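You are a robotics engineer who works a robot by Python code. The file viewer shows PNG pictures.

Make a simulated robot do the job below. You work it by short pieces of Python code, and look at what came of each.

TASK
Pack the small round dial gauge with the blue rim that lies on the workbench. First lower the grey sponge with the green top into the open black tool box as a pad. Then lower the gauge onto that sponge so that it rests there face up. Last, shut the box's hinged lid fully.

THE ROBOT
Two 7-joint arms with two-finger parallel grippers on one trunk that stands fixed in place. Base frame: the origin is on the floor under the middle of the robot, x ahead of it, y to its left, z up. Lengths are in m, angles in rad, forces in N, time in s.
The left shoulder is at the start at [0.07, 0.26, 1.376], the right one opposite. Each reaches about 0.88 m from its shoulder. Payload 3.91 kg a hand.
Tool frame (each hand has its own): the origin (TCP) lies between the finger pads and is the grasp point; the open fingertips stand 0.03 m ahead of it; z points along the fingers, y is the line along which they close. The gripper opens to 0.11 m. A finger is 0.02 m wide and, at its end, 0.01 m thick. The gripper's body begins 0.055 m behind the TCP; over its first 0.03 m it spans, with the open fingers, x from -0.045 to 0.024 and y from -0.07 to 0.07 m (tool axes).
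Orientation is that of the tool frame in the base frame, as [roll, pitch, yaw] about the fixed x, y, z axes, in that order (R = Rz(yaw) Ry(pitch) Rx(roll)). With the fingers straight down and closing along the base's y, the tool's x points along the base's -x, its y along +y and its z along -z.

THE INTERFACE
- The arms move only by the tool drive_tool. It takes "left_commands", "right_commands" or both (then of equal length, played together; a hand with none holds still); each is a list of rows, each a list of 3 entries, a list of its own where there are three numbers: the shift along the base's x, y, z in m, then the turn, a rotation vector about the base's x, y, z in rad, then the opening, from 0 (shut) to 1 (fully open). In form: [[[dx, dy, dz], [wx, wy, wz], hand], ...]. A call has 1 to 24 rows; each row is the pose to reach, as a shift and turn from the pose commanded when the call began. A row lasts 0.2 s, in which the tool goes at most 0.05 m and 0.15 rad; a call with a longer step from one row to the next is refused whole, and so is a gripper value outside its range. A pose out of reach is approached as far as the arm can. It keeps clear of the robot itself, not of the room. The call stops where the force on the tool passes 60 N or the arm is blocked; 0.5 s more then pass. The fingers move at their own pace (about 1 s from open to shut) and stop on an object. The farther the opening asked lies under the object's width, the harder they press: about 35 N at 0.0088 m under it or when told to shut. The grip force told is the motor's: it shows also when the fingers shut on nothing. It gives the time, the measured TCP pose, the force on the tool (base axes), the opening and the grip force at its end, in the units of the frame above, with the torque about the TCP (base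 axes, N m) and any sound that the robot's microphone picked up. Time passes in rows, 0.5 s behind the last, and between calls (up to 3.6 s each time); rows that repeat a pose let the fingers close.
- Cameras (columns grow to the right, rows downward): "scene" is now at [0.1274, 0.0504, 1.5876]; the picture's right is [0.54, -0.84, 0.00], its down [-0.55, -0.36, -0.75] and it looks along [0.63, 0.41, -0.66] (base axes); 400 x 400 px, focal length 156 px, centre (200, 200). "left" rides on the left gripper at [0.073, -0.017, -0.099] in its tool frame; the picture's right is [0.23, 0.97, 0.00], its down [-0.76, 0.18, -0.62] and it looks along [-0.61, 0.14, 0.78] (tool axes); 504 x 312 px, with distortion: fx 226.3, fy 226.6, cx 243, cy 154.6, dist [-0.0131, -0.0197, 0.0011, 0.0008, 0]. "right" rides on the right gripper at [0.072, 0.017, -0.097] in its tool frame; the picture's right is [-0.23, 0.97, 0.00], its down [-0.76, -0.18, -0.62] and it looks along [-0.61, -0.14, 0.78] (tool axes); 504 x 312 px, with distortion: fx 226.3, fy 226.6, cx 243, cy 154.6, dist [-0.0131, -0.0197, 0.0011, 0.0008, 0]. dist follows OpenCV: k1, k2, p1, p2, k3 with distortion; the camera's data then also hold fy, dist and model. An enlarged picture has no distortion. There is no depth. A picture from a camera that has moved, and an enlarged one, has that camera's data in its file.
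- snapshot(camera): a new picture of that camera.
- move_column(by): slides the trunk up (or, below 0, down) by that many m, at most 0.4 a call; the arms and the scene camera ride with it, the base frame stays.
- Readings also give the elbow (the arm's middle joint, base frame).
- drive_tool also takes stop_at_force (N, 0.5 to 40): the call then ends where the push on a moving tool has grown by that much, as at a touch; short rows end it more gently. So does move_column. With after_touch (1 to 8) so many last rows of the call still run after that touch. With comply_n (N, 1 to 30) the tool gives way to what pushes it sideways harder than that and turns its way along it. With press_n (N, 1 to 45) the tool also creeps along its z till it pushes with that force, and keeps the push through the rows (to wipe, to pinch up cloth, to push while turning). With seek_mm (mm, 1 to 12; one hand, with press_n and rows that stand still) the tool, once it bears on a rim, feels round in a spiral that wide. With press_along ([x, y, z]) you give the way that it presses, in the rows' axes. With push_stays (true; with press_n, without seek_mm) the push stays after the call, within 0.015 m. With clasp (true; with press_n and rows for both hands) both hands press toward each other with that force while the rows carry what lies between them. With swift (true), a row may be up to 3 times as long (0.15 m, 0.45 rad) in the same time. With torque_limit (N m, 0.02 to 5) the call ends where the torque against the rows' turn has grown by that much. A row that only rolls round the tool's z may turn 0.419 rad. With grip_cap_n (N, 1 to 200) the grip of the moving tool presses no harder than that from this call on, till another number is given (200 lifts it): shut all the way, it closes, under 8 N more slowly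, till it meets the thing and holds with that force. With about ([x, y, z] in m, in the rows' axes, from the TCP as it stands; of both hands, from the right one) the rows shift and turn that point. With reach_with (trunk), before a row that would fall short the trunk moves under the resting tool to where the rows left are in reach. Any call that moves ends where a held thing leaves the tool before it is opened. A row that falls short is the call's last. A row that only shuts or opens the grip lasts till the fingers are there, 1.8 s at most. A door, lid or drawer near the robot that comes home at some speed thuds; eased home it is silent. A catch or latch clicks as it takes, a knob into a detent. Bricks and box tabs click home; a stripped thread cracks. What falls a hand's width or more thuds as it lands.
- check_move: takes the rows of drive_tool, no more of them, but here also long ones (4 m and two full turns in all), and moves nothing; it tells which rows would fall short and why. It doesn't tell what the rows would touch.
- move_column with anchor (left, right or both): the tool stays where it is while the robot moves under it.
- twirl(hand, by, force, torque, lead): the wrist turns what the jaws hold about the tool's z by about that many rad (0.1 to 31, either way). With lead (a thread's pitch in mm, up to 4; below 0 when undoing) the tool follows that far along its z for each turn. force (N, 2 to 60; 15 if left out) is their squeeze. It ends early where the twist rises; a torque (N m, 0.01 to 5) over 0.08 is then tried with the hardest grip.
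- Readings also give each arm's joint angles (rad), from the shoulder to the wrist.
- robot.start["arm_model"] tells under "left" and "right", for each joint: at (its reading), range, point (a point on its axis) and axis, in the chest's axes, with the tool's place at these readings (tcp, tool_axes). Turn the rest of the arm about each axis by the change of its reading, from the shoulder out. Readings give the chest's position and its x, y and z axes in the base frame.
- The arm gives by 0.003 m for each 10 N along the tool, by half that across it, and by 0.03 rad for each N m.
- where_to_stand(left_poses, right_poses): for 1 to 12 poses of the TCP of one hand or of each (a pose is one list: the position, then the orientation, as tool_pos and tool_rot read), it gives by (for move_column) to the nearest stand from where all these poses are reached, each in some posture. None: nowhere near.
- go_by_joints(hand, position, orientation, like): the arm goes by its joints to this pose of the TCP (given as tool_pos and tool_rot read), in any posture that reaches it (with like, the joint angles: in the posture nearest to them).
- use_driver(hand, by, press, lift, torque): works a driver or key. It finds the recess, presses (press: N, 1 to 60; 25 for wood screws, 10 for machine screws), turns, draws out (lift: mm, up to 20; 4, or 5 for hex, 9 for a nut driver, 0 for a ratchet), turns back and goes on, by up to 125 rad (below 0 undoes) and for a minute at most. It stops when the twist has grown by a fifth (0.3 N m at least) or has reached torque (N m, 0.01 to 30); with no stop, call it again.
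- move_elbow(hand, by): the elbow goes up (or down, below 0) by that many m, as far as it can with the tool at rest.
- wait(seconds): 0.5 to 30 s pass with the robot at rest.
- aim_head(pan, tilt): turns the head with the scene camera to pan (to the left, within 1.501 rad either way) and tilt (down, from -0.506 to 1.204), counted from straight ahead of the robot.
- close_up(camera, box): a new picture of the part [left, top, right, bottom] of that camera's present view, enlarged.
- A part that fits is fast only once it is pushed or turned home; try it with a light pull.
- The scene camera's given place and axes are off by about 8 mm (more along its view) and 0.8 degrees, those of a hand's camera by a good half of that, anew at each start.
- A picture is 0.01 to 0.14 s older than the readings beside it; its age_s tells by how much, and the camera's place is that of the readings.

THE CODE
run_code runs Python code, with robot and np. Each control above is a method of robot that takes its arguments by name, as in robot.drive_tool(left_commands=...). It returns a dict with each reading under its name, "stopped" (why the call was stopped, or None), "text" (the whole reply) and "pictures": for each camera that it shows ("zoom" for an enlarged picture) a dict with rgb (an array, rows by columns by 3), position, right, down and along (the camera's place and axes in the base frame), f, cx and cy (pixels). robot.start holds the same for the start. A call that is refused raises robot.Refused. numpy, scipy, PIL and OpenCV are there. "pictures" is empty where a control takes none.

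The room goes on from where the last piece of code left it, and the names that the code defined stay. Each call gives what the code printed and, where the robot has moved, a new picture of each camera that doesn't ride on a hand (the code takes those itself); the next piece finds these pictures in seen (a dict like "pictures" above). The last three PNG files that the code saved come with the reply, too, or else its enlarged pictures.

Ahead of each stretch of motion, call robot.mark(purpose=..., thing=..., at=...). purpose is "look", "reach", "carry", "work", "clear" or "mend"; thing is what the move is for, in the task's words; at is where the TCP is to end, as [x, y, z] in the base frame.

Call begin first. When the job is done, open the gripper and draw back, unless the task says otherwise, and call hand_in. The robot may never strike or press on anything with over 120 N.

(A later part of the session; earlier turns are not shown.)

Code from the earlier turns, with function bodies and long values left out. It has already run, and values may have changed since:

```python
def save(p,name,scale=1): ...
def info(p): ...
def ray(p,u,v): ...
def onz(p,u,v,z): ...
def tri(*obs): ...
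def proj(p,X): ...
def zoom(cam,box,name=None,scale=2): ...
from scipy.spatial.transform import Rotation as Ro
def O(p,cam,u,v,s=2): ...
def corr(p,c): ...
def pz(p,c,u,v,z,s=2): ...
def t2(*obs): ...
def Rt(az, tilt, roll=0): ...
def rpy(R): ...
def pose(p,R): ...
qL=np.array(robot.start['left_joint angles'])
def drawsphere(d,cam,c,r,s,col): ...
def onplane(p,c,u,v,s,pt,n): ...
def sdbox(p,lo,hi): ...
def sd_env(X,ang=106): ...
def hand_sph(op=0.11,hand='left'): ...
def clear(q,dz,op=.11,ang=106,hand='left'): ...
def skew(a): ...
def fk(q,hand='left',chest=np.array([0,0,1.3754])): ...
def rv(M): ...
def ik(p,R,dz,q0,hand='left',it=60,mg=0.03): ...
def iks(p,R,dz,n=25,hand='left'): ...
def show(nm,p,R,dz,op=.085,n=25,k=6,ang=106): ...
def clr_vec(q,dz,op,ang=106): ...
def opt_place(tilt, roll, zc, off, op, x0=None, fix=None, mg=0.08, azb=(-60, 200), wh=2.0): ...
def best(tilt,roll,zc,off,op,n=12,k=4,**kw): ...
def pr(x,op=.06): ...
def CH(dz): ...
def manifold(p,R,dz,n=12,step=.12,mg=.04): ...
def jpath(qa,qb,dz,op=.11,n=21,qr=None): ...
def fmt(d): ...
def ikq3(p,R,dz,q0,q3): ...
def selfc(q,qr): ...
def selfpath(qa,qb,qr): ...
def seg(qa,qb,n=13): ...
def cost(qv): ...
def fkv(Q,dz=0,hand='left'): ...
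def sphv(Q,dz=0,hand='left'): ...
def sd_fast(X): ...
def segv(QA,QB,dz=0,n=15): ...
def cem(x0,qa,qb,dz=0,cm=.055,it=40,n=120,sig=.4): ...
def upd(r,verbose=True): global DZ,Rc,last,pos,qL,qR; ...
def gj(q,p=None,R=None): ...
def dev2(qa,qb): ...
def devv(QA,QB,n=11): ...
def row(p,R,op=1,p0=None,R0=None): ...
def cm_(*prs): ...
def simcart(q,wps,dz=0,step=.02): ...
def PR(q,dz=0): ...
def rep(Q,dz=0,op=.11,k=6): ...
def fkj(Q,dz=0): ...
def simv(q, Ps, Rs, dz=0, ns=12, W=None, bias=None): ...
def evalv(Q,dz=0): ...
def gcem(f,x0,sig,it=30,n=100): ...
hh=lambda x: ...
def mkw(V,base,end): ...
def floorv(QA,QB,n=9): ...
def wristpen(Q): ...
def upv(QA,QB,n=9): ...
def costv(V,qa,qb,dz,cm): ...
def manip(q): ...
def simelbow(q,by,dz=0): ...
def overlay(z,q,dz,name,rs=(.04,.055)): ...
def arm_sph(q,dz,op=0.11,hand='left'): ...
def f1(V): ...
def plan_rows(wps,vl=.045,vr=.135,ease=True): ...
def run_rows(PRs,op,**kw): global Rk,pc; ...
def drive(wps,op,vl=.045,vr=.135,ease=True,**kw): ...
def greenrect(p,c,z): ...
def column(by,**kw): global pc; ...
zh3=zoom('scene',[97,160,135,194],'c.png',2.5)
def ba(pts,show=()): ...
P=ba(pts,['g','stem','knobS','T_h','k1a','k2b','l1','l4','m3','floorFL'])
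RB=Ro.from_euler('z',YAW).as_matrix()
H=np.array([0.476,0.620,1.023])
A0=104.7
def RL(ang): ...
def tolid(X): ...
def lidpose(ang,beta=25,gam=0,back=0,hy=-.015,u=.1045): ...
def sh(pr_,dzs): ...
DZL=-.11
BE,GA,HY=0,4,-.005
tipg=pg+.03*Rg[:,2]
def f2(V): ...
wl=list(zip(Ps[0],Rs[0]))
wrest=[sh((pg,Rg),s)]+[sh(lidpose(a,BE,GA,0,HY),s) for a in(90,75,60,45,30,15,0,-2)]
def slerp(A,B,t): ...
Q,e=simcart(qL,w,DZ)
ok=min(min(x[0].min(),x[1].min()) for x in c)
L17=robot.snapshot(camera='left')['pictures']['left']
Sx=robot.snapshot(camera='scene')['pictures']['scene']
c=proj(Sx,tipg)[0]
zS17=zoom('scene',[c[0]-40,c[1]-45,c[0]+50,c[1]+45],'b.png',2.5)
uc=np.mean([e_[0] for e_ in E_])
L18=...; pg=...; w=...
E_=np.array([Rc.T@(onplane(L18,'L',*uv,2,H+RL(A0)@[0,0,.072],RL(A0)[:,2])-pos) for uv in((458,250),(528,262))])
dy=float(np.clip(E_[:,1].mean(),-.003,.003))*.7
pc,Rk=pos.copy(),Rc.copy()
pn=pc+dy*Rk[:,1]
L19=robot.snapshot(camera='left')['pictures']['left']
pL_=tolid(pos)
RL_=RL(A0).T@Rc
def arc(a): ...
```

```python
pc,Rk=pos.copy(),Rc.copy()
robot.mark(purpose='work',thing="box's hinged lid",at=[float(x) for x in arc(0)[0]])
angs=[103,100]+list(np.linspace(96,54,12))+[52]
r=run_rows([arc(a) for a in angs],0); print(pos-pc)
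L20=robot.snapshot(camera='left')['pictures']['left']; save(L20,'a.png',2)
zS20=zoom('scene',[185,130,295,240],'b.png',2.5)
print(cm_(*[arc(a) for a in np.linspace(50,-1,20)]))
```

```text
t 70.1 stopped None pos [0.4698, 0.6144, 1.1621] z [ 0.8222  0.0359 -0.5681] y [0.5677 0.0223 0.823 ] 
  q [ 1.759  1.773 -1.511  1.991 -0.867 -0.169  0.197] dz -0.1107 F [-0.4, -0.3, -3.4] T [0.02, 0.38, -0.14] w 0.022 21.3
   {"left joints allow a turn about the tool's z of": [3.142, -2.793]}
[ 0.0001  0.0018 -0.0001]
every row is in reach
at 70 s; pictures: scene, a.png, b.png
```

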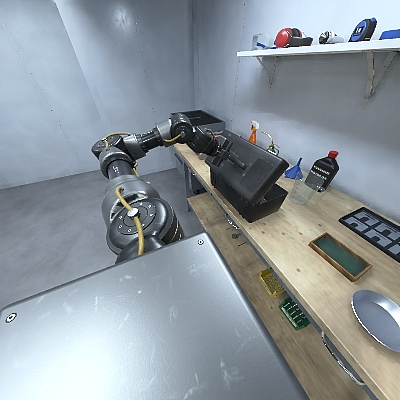

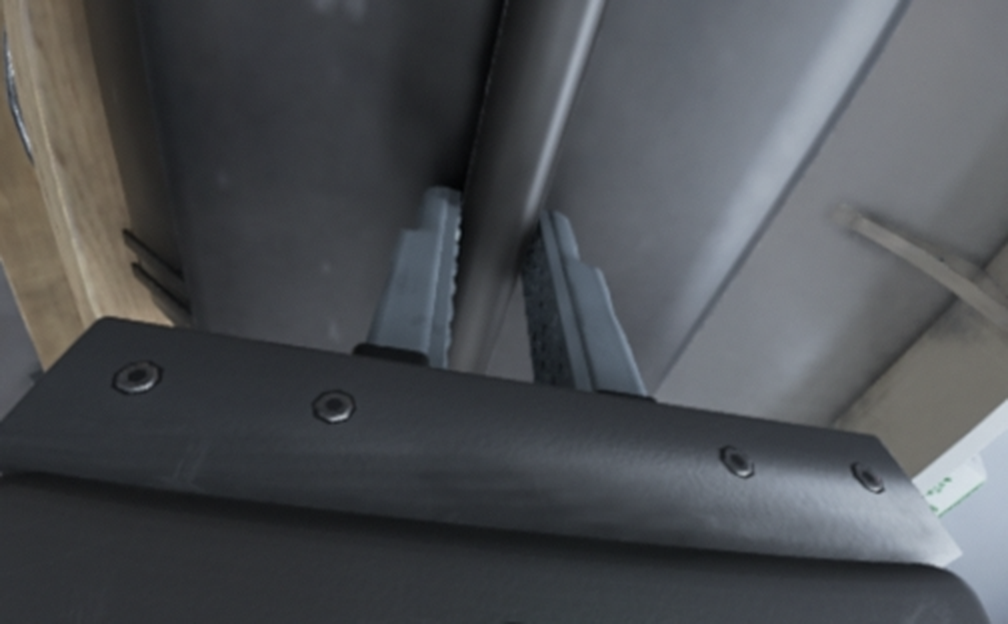

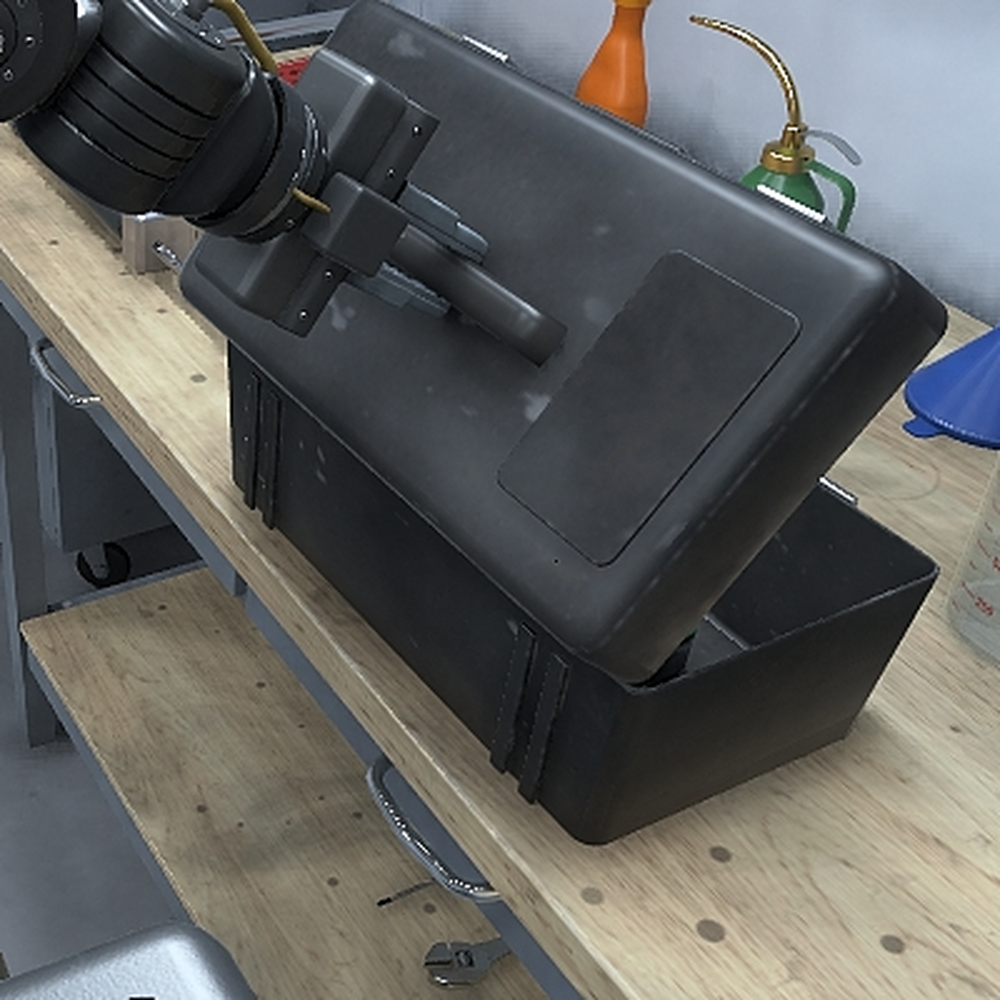

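```python
angs=[50,47,43.5,40,37,34]+list(np.linspace(31.5,7,13))+[6]
r=run_rows([arc(a) for a in angs],0); print(pos-pc, np.degrees(rv(Rc@Rk.T)))
L21=robot.snapshot(camera='left')['pictures']['left']; save(L21,'a.png',2)
zS21=zoom('scene',[185,130,295,240],'b.png',2.5)
print(cm_(*[arc(a) for a in np.linspace(5,-2,8)]))
```

```text
t 74.3 stopped None pos [0.5718, 0.6195, 1.123] z [ 0.1689  0.0012 -0.9856] y [0.9847 0.0426 0.1688] 
  q [ 2.005  0.934 -2.021  0.895 -1.482  0.269 -0.019] dz -0.1099 F [-2.9, 0.1, -6.1] T [-0.19, 0.27, -0.23] w 0.022 21.6
   {"left joints allow a turn about the tool's z of": [3.142, -2.967]}
[ 0.      0.0023 -0.0014] [-0.2128  0.1836 -0.096 ]
every row is in reach
at 74 s; pictures: scene, a.png, b.png
```

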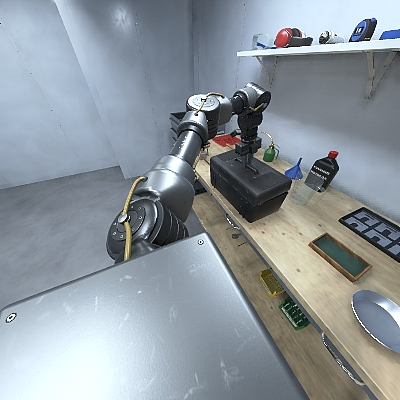

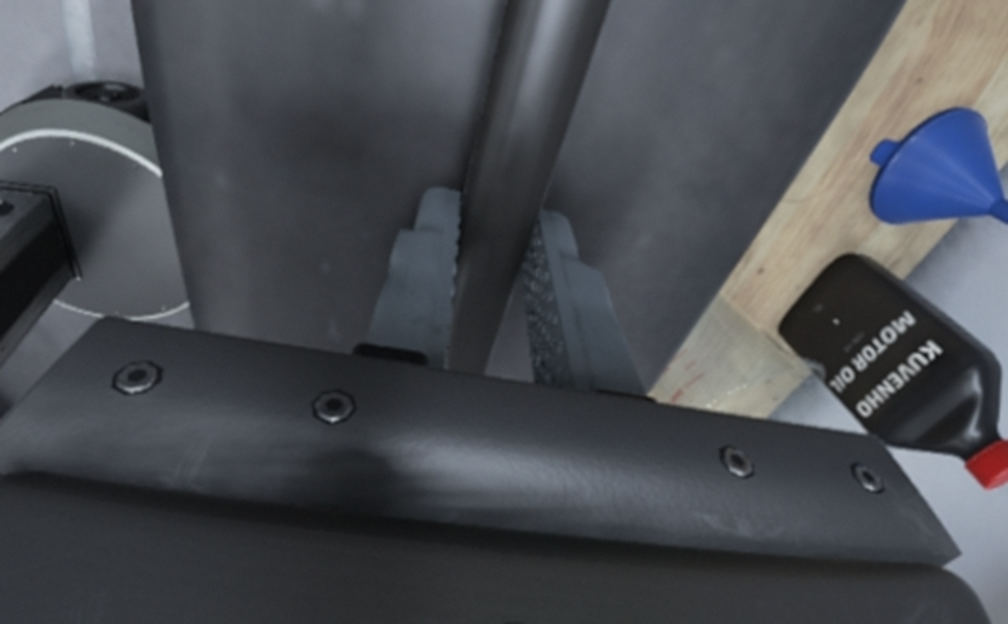

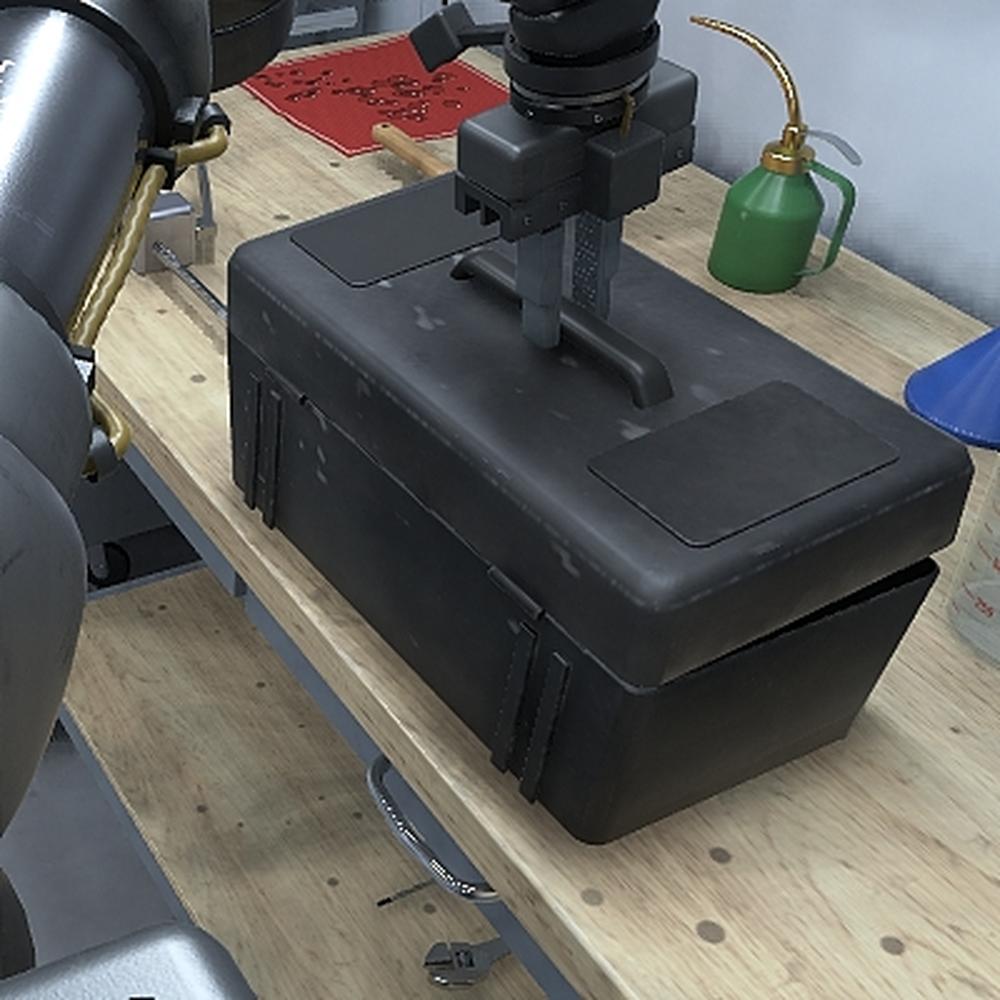

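```python
rows=[arc(a) for a in (4.8,3.6,2.4,1.4,.6,0)]; p0_,R0_=rows[-1]
rows=[(p+[-.0008*min(1,(i+1)/3),0,0],R) for i,(p,R) in enumerate(rows)]; p0_=rows[-1][0]
rows+=[(p0_+[0,0,-d],R0_) for d in(.0015,.003,.0045,.006)]
r=run_rows(rows,0,stop_at_force=16); print(r['text'][:400])
zS22=zoom('scene',[185,130,295,240],'a.png',2.5)
zS23=zoom('scene',[248,172,298,222],'b.png',2.5)
R23=robot.snapshot(camera='right')['pictures']['right']; save(R23,'c.png',2)
```

```text
t 76.8 stopped None pos [0.5818, 0.62, 1.1152] z [ 0.0726  0.0001 -0.9974] y [0.9965 0.0423 0.0725] 
  q [ 1.963  0.737 -2.339  0.625 -1.443  0.578 -0.126] dz -0.1087 F [-2.2, 1.7, 10.4] T [0.01, 0.07, 0.02] w 0.0219 20.7
   {"left joints allow a turn about the tool's z of": [2.967, -3.142], 'heard': 'click'}
  OFF by [0.0008 0.0024 0.0073]
clock: 76.8
left_tool_pos: [0.5818, 0.62, 1.1152]
left_tool_rot: [3.069, 0.003, 1.613]
left_force: [-2.2, 1.7, 10.4]
left_ft_torque: [0.01, 0.07, 0.02]
left_grip_width: 0.0219
left_grasp_force: 20.7
left_joint angles: [1.963, 0.737, -2.339, 0.625, -1.443, 0.578, -0.126]
left_elbow: [0.3496, 0.4968, 1.3586]
right_tool_pos: [0.3832, -0.0693, 1.2937]
right_tool_rot: [3.141, -0.005, 2.946]
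right_force
at 77 s; pictures: scene, a.png, b.png, c.png
```

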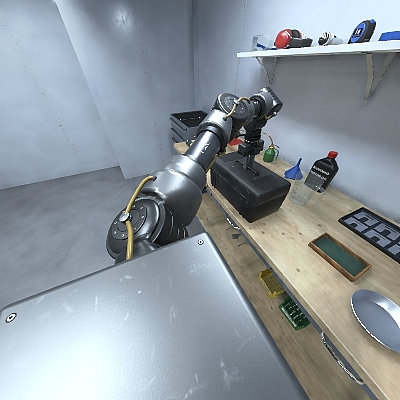

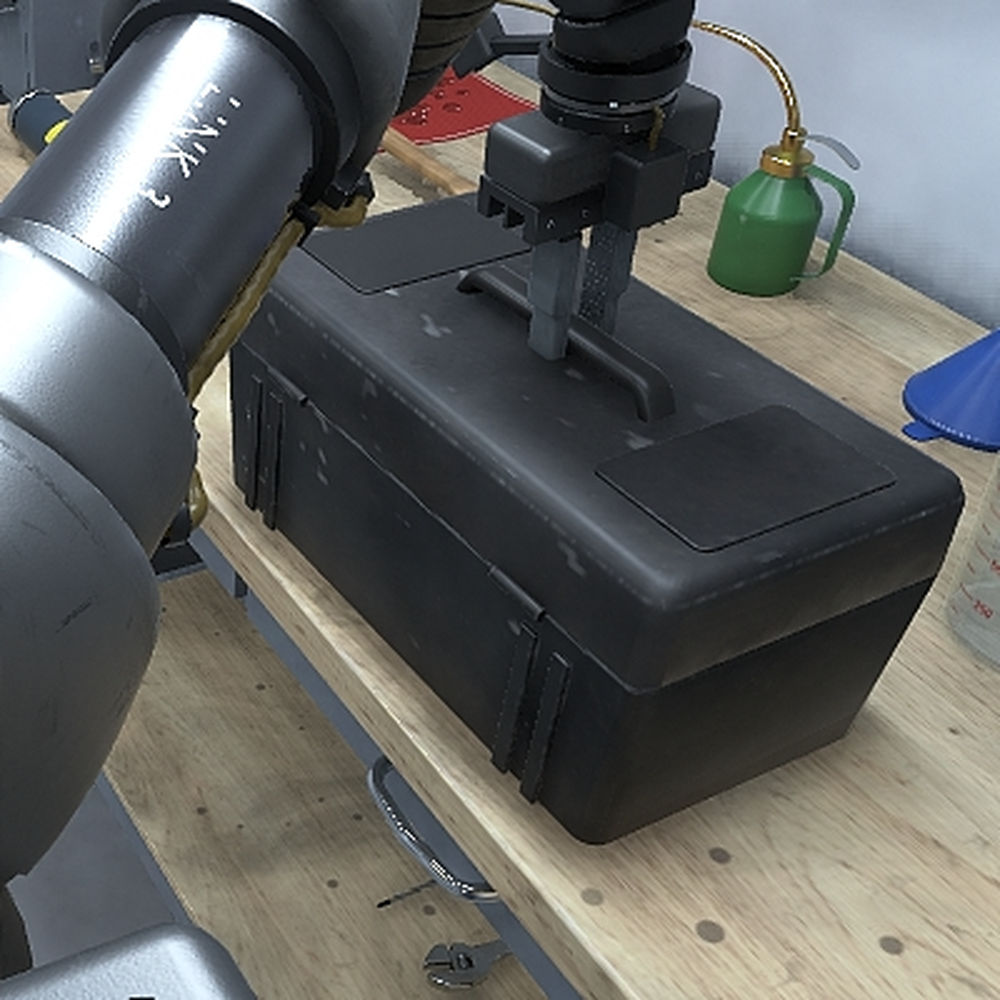

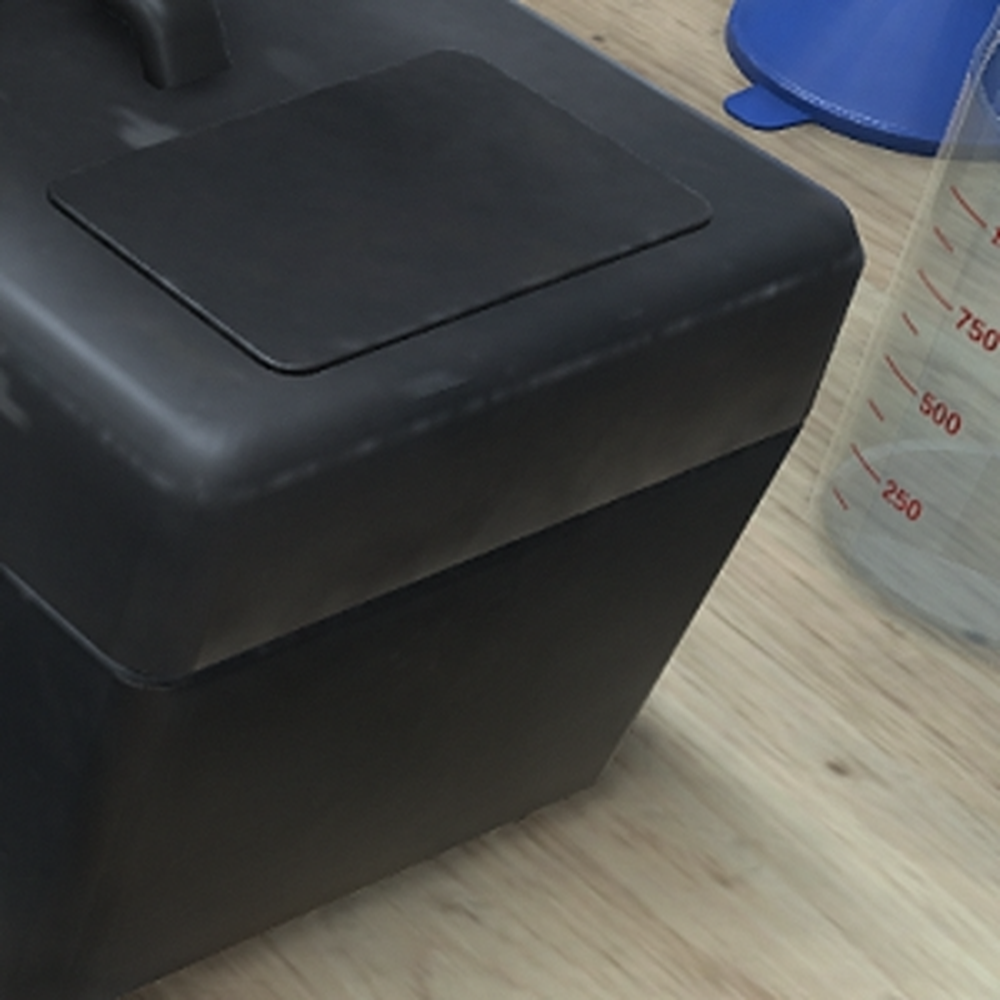

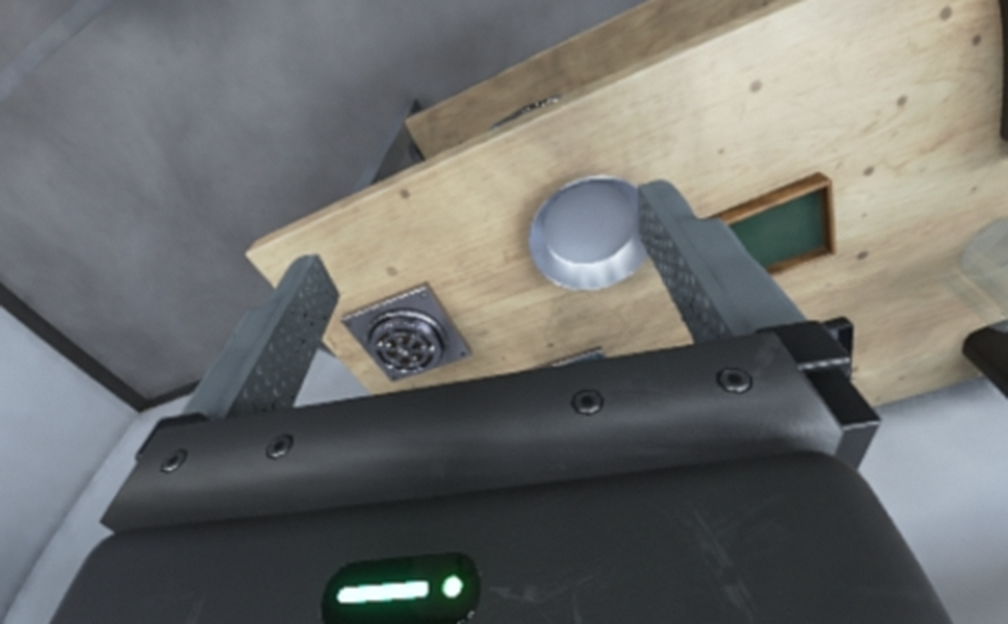

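```python
pe=pc+[-.06,-.02,.13]; Re=RL(22)@RL_
w=[(pc+[-.002,0,.035],slerp(Rk,Re,.2)),(pe,Re)]; print(cm_(*w))
robot.mark(purpose='clear',thing="box's hinged lid",at=[float(x) for x in pe])
up=plan_rows(w,.03,.1)
r=run_rows([(pc,Rk)]+up,[.5]+[1.0]*len(up))
zS24=zoom('scene',[170,115,330,275],'a.png',2.5)
zS25=zoom('scene',[248,172,298,222],'b.png',2.5)
L25=robot.snapshot(camera='left')['pictures']['left']; save(L25,'c.png',2)
side=H+RB@[0,-.2,0]
print([RB.T@(onplane(zS25,'S',u,v,2.5,side,RB[:,1])-H) for u,v in((195,670),(500,545),(795,430))])
```

```text
every row is in reach
t 80.0 stopped None pos [0.5208, 0.6015, 1.2396] z [ 0.436   0.0188 -0.8998] y [0.8989 0.0389 0.4364] 
  q [ 2.524  1.173 -2.18   1.449 -1.457  0.182  0.267] dz -0.1085 F [-0.6, 0.1, -0.3] T [0.01, 0.03, 0.01] w 0.11 0.1
   {"left joints allow a turn about the tool's z of": [3.316, -2.618]}
[array([ 0.0145, -0.2   ,  0.0027]), array([ 0.102 , -0.2   ,  0.0027]), array([ 0.1953, -0.2   ,  0.0005])]
at 80 s; pictures: scene, a.png, b.png, c.png
```

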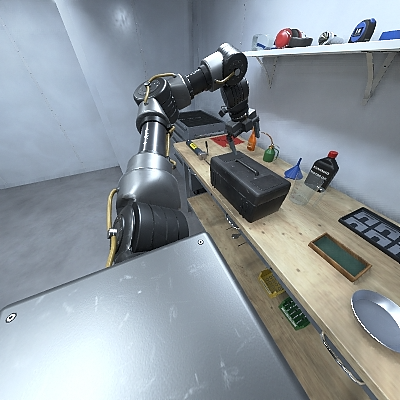

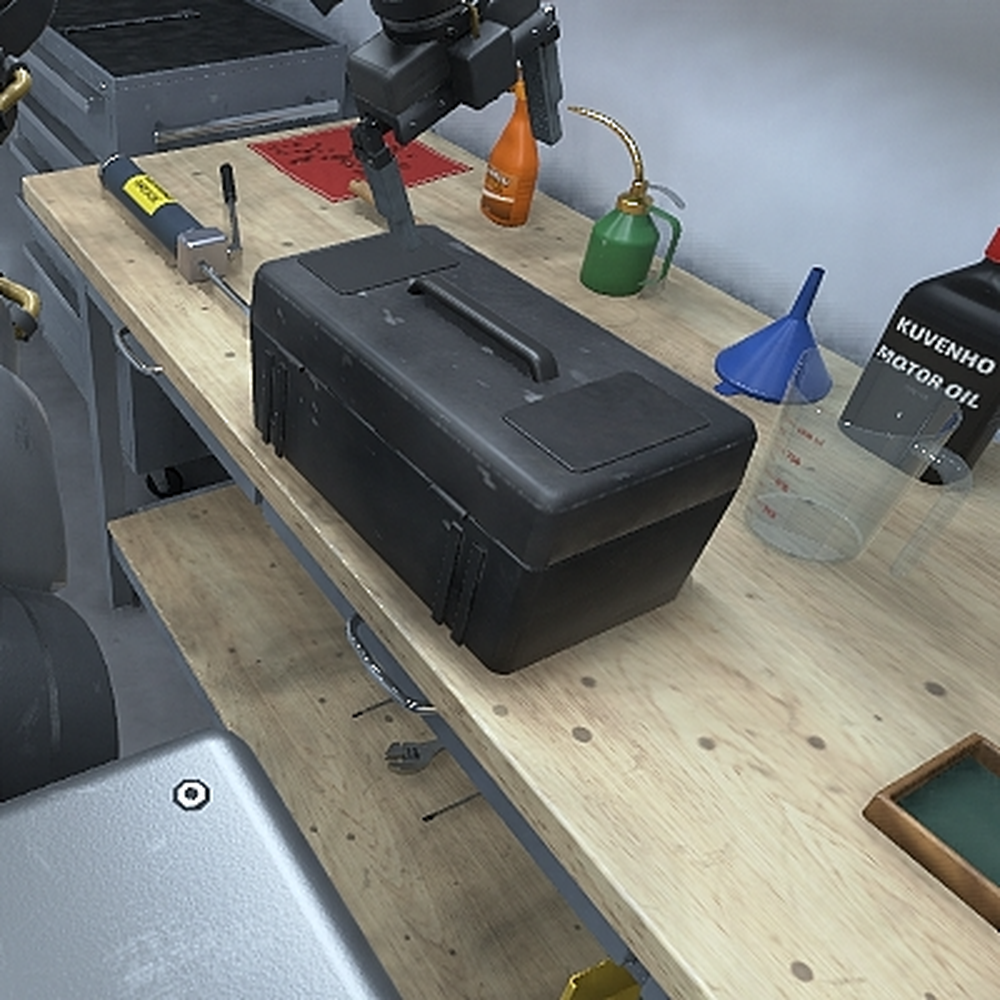

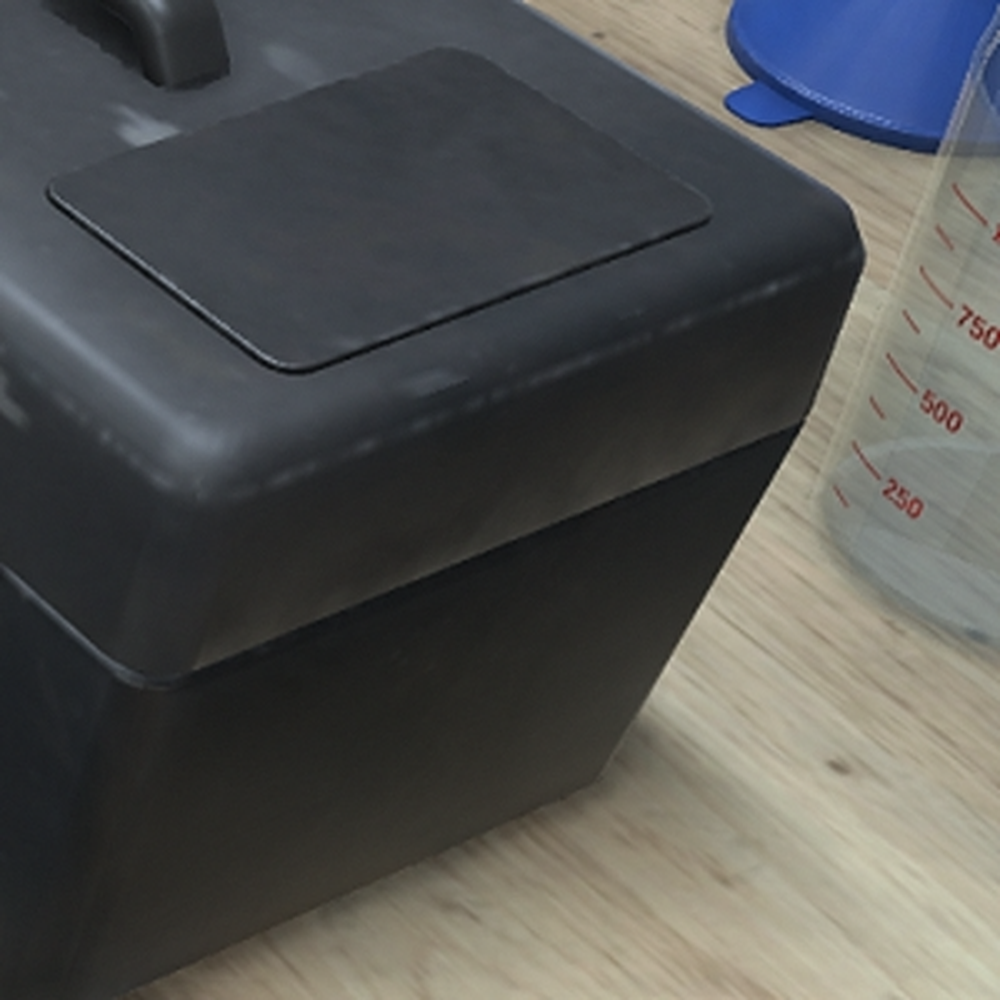

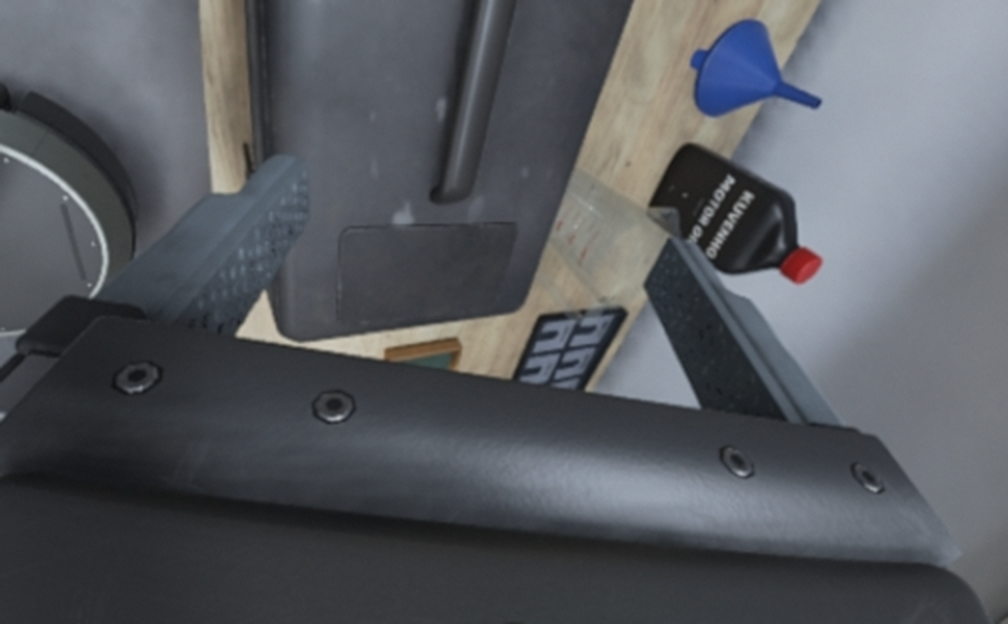

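Request:
hand_in()

```text
Handed in.
```

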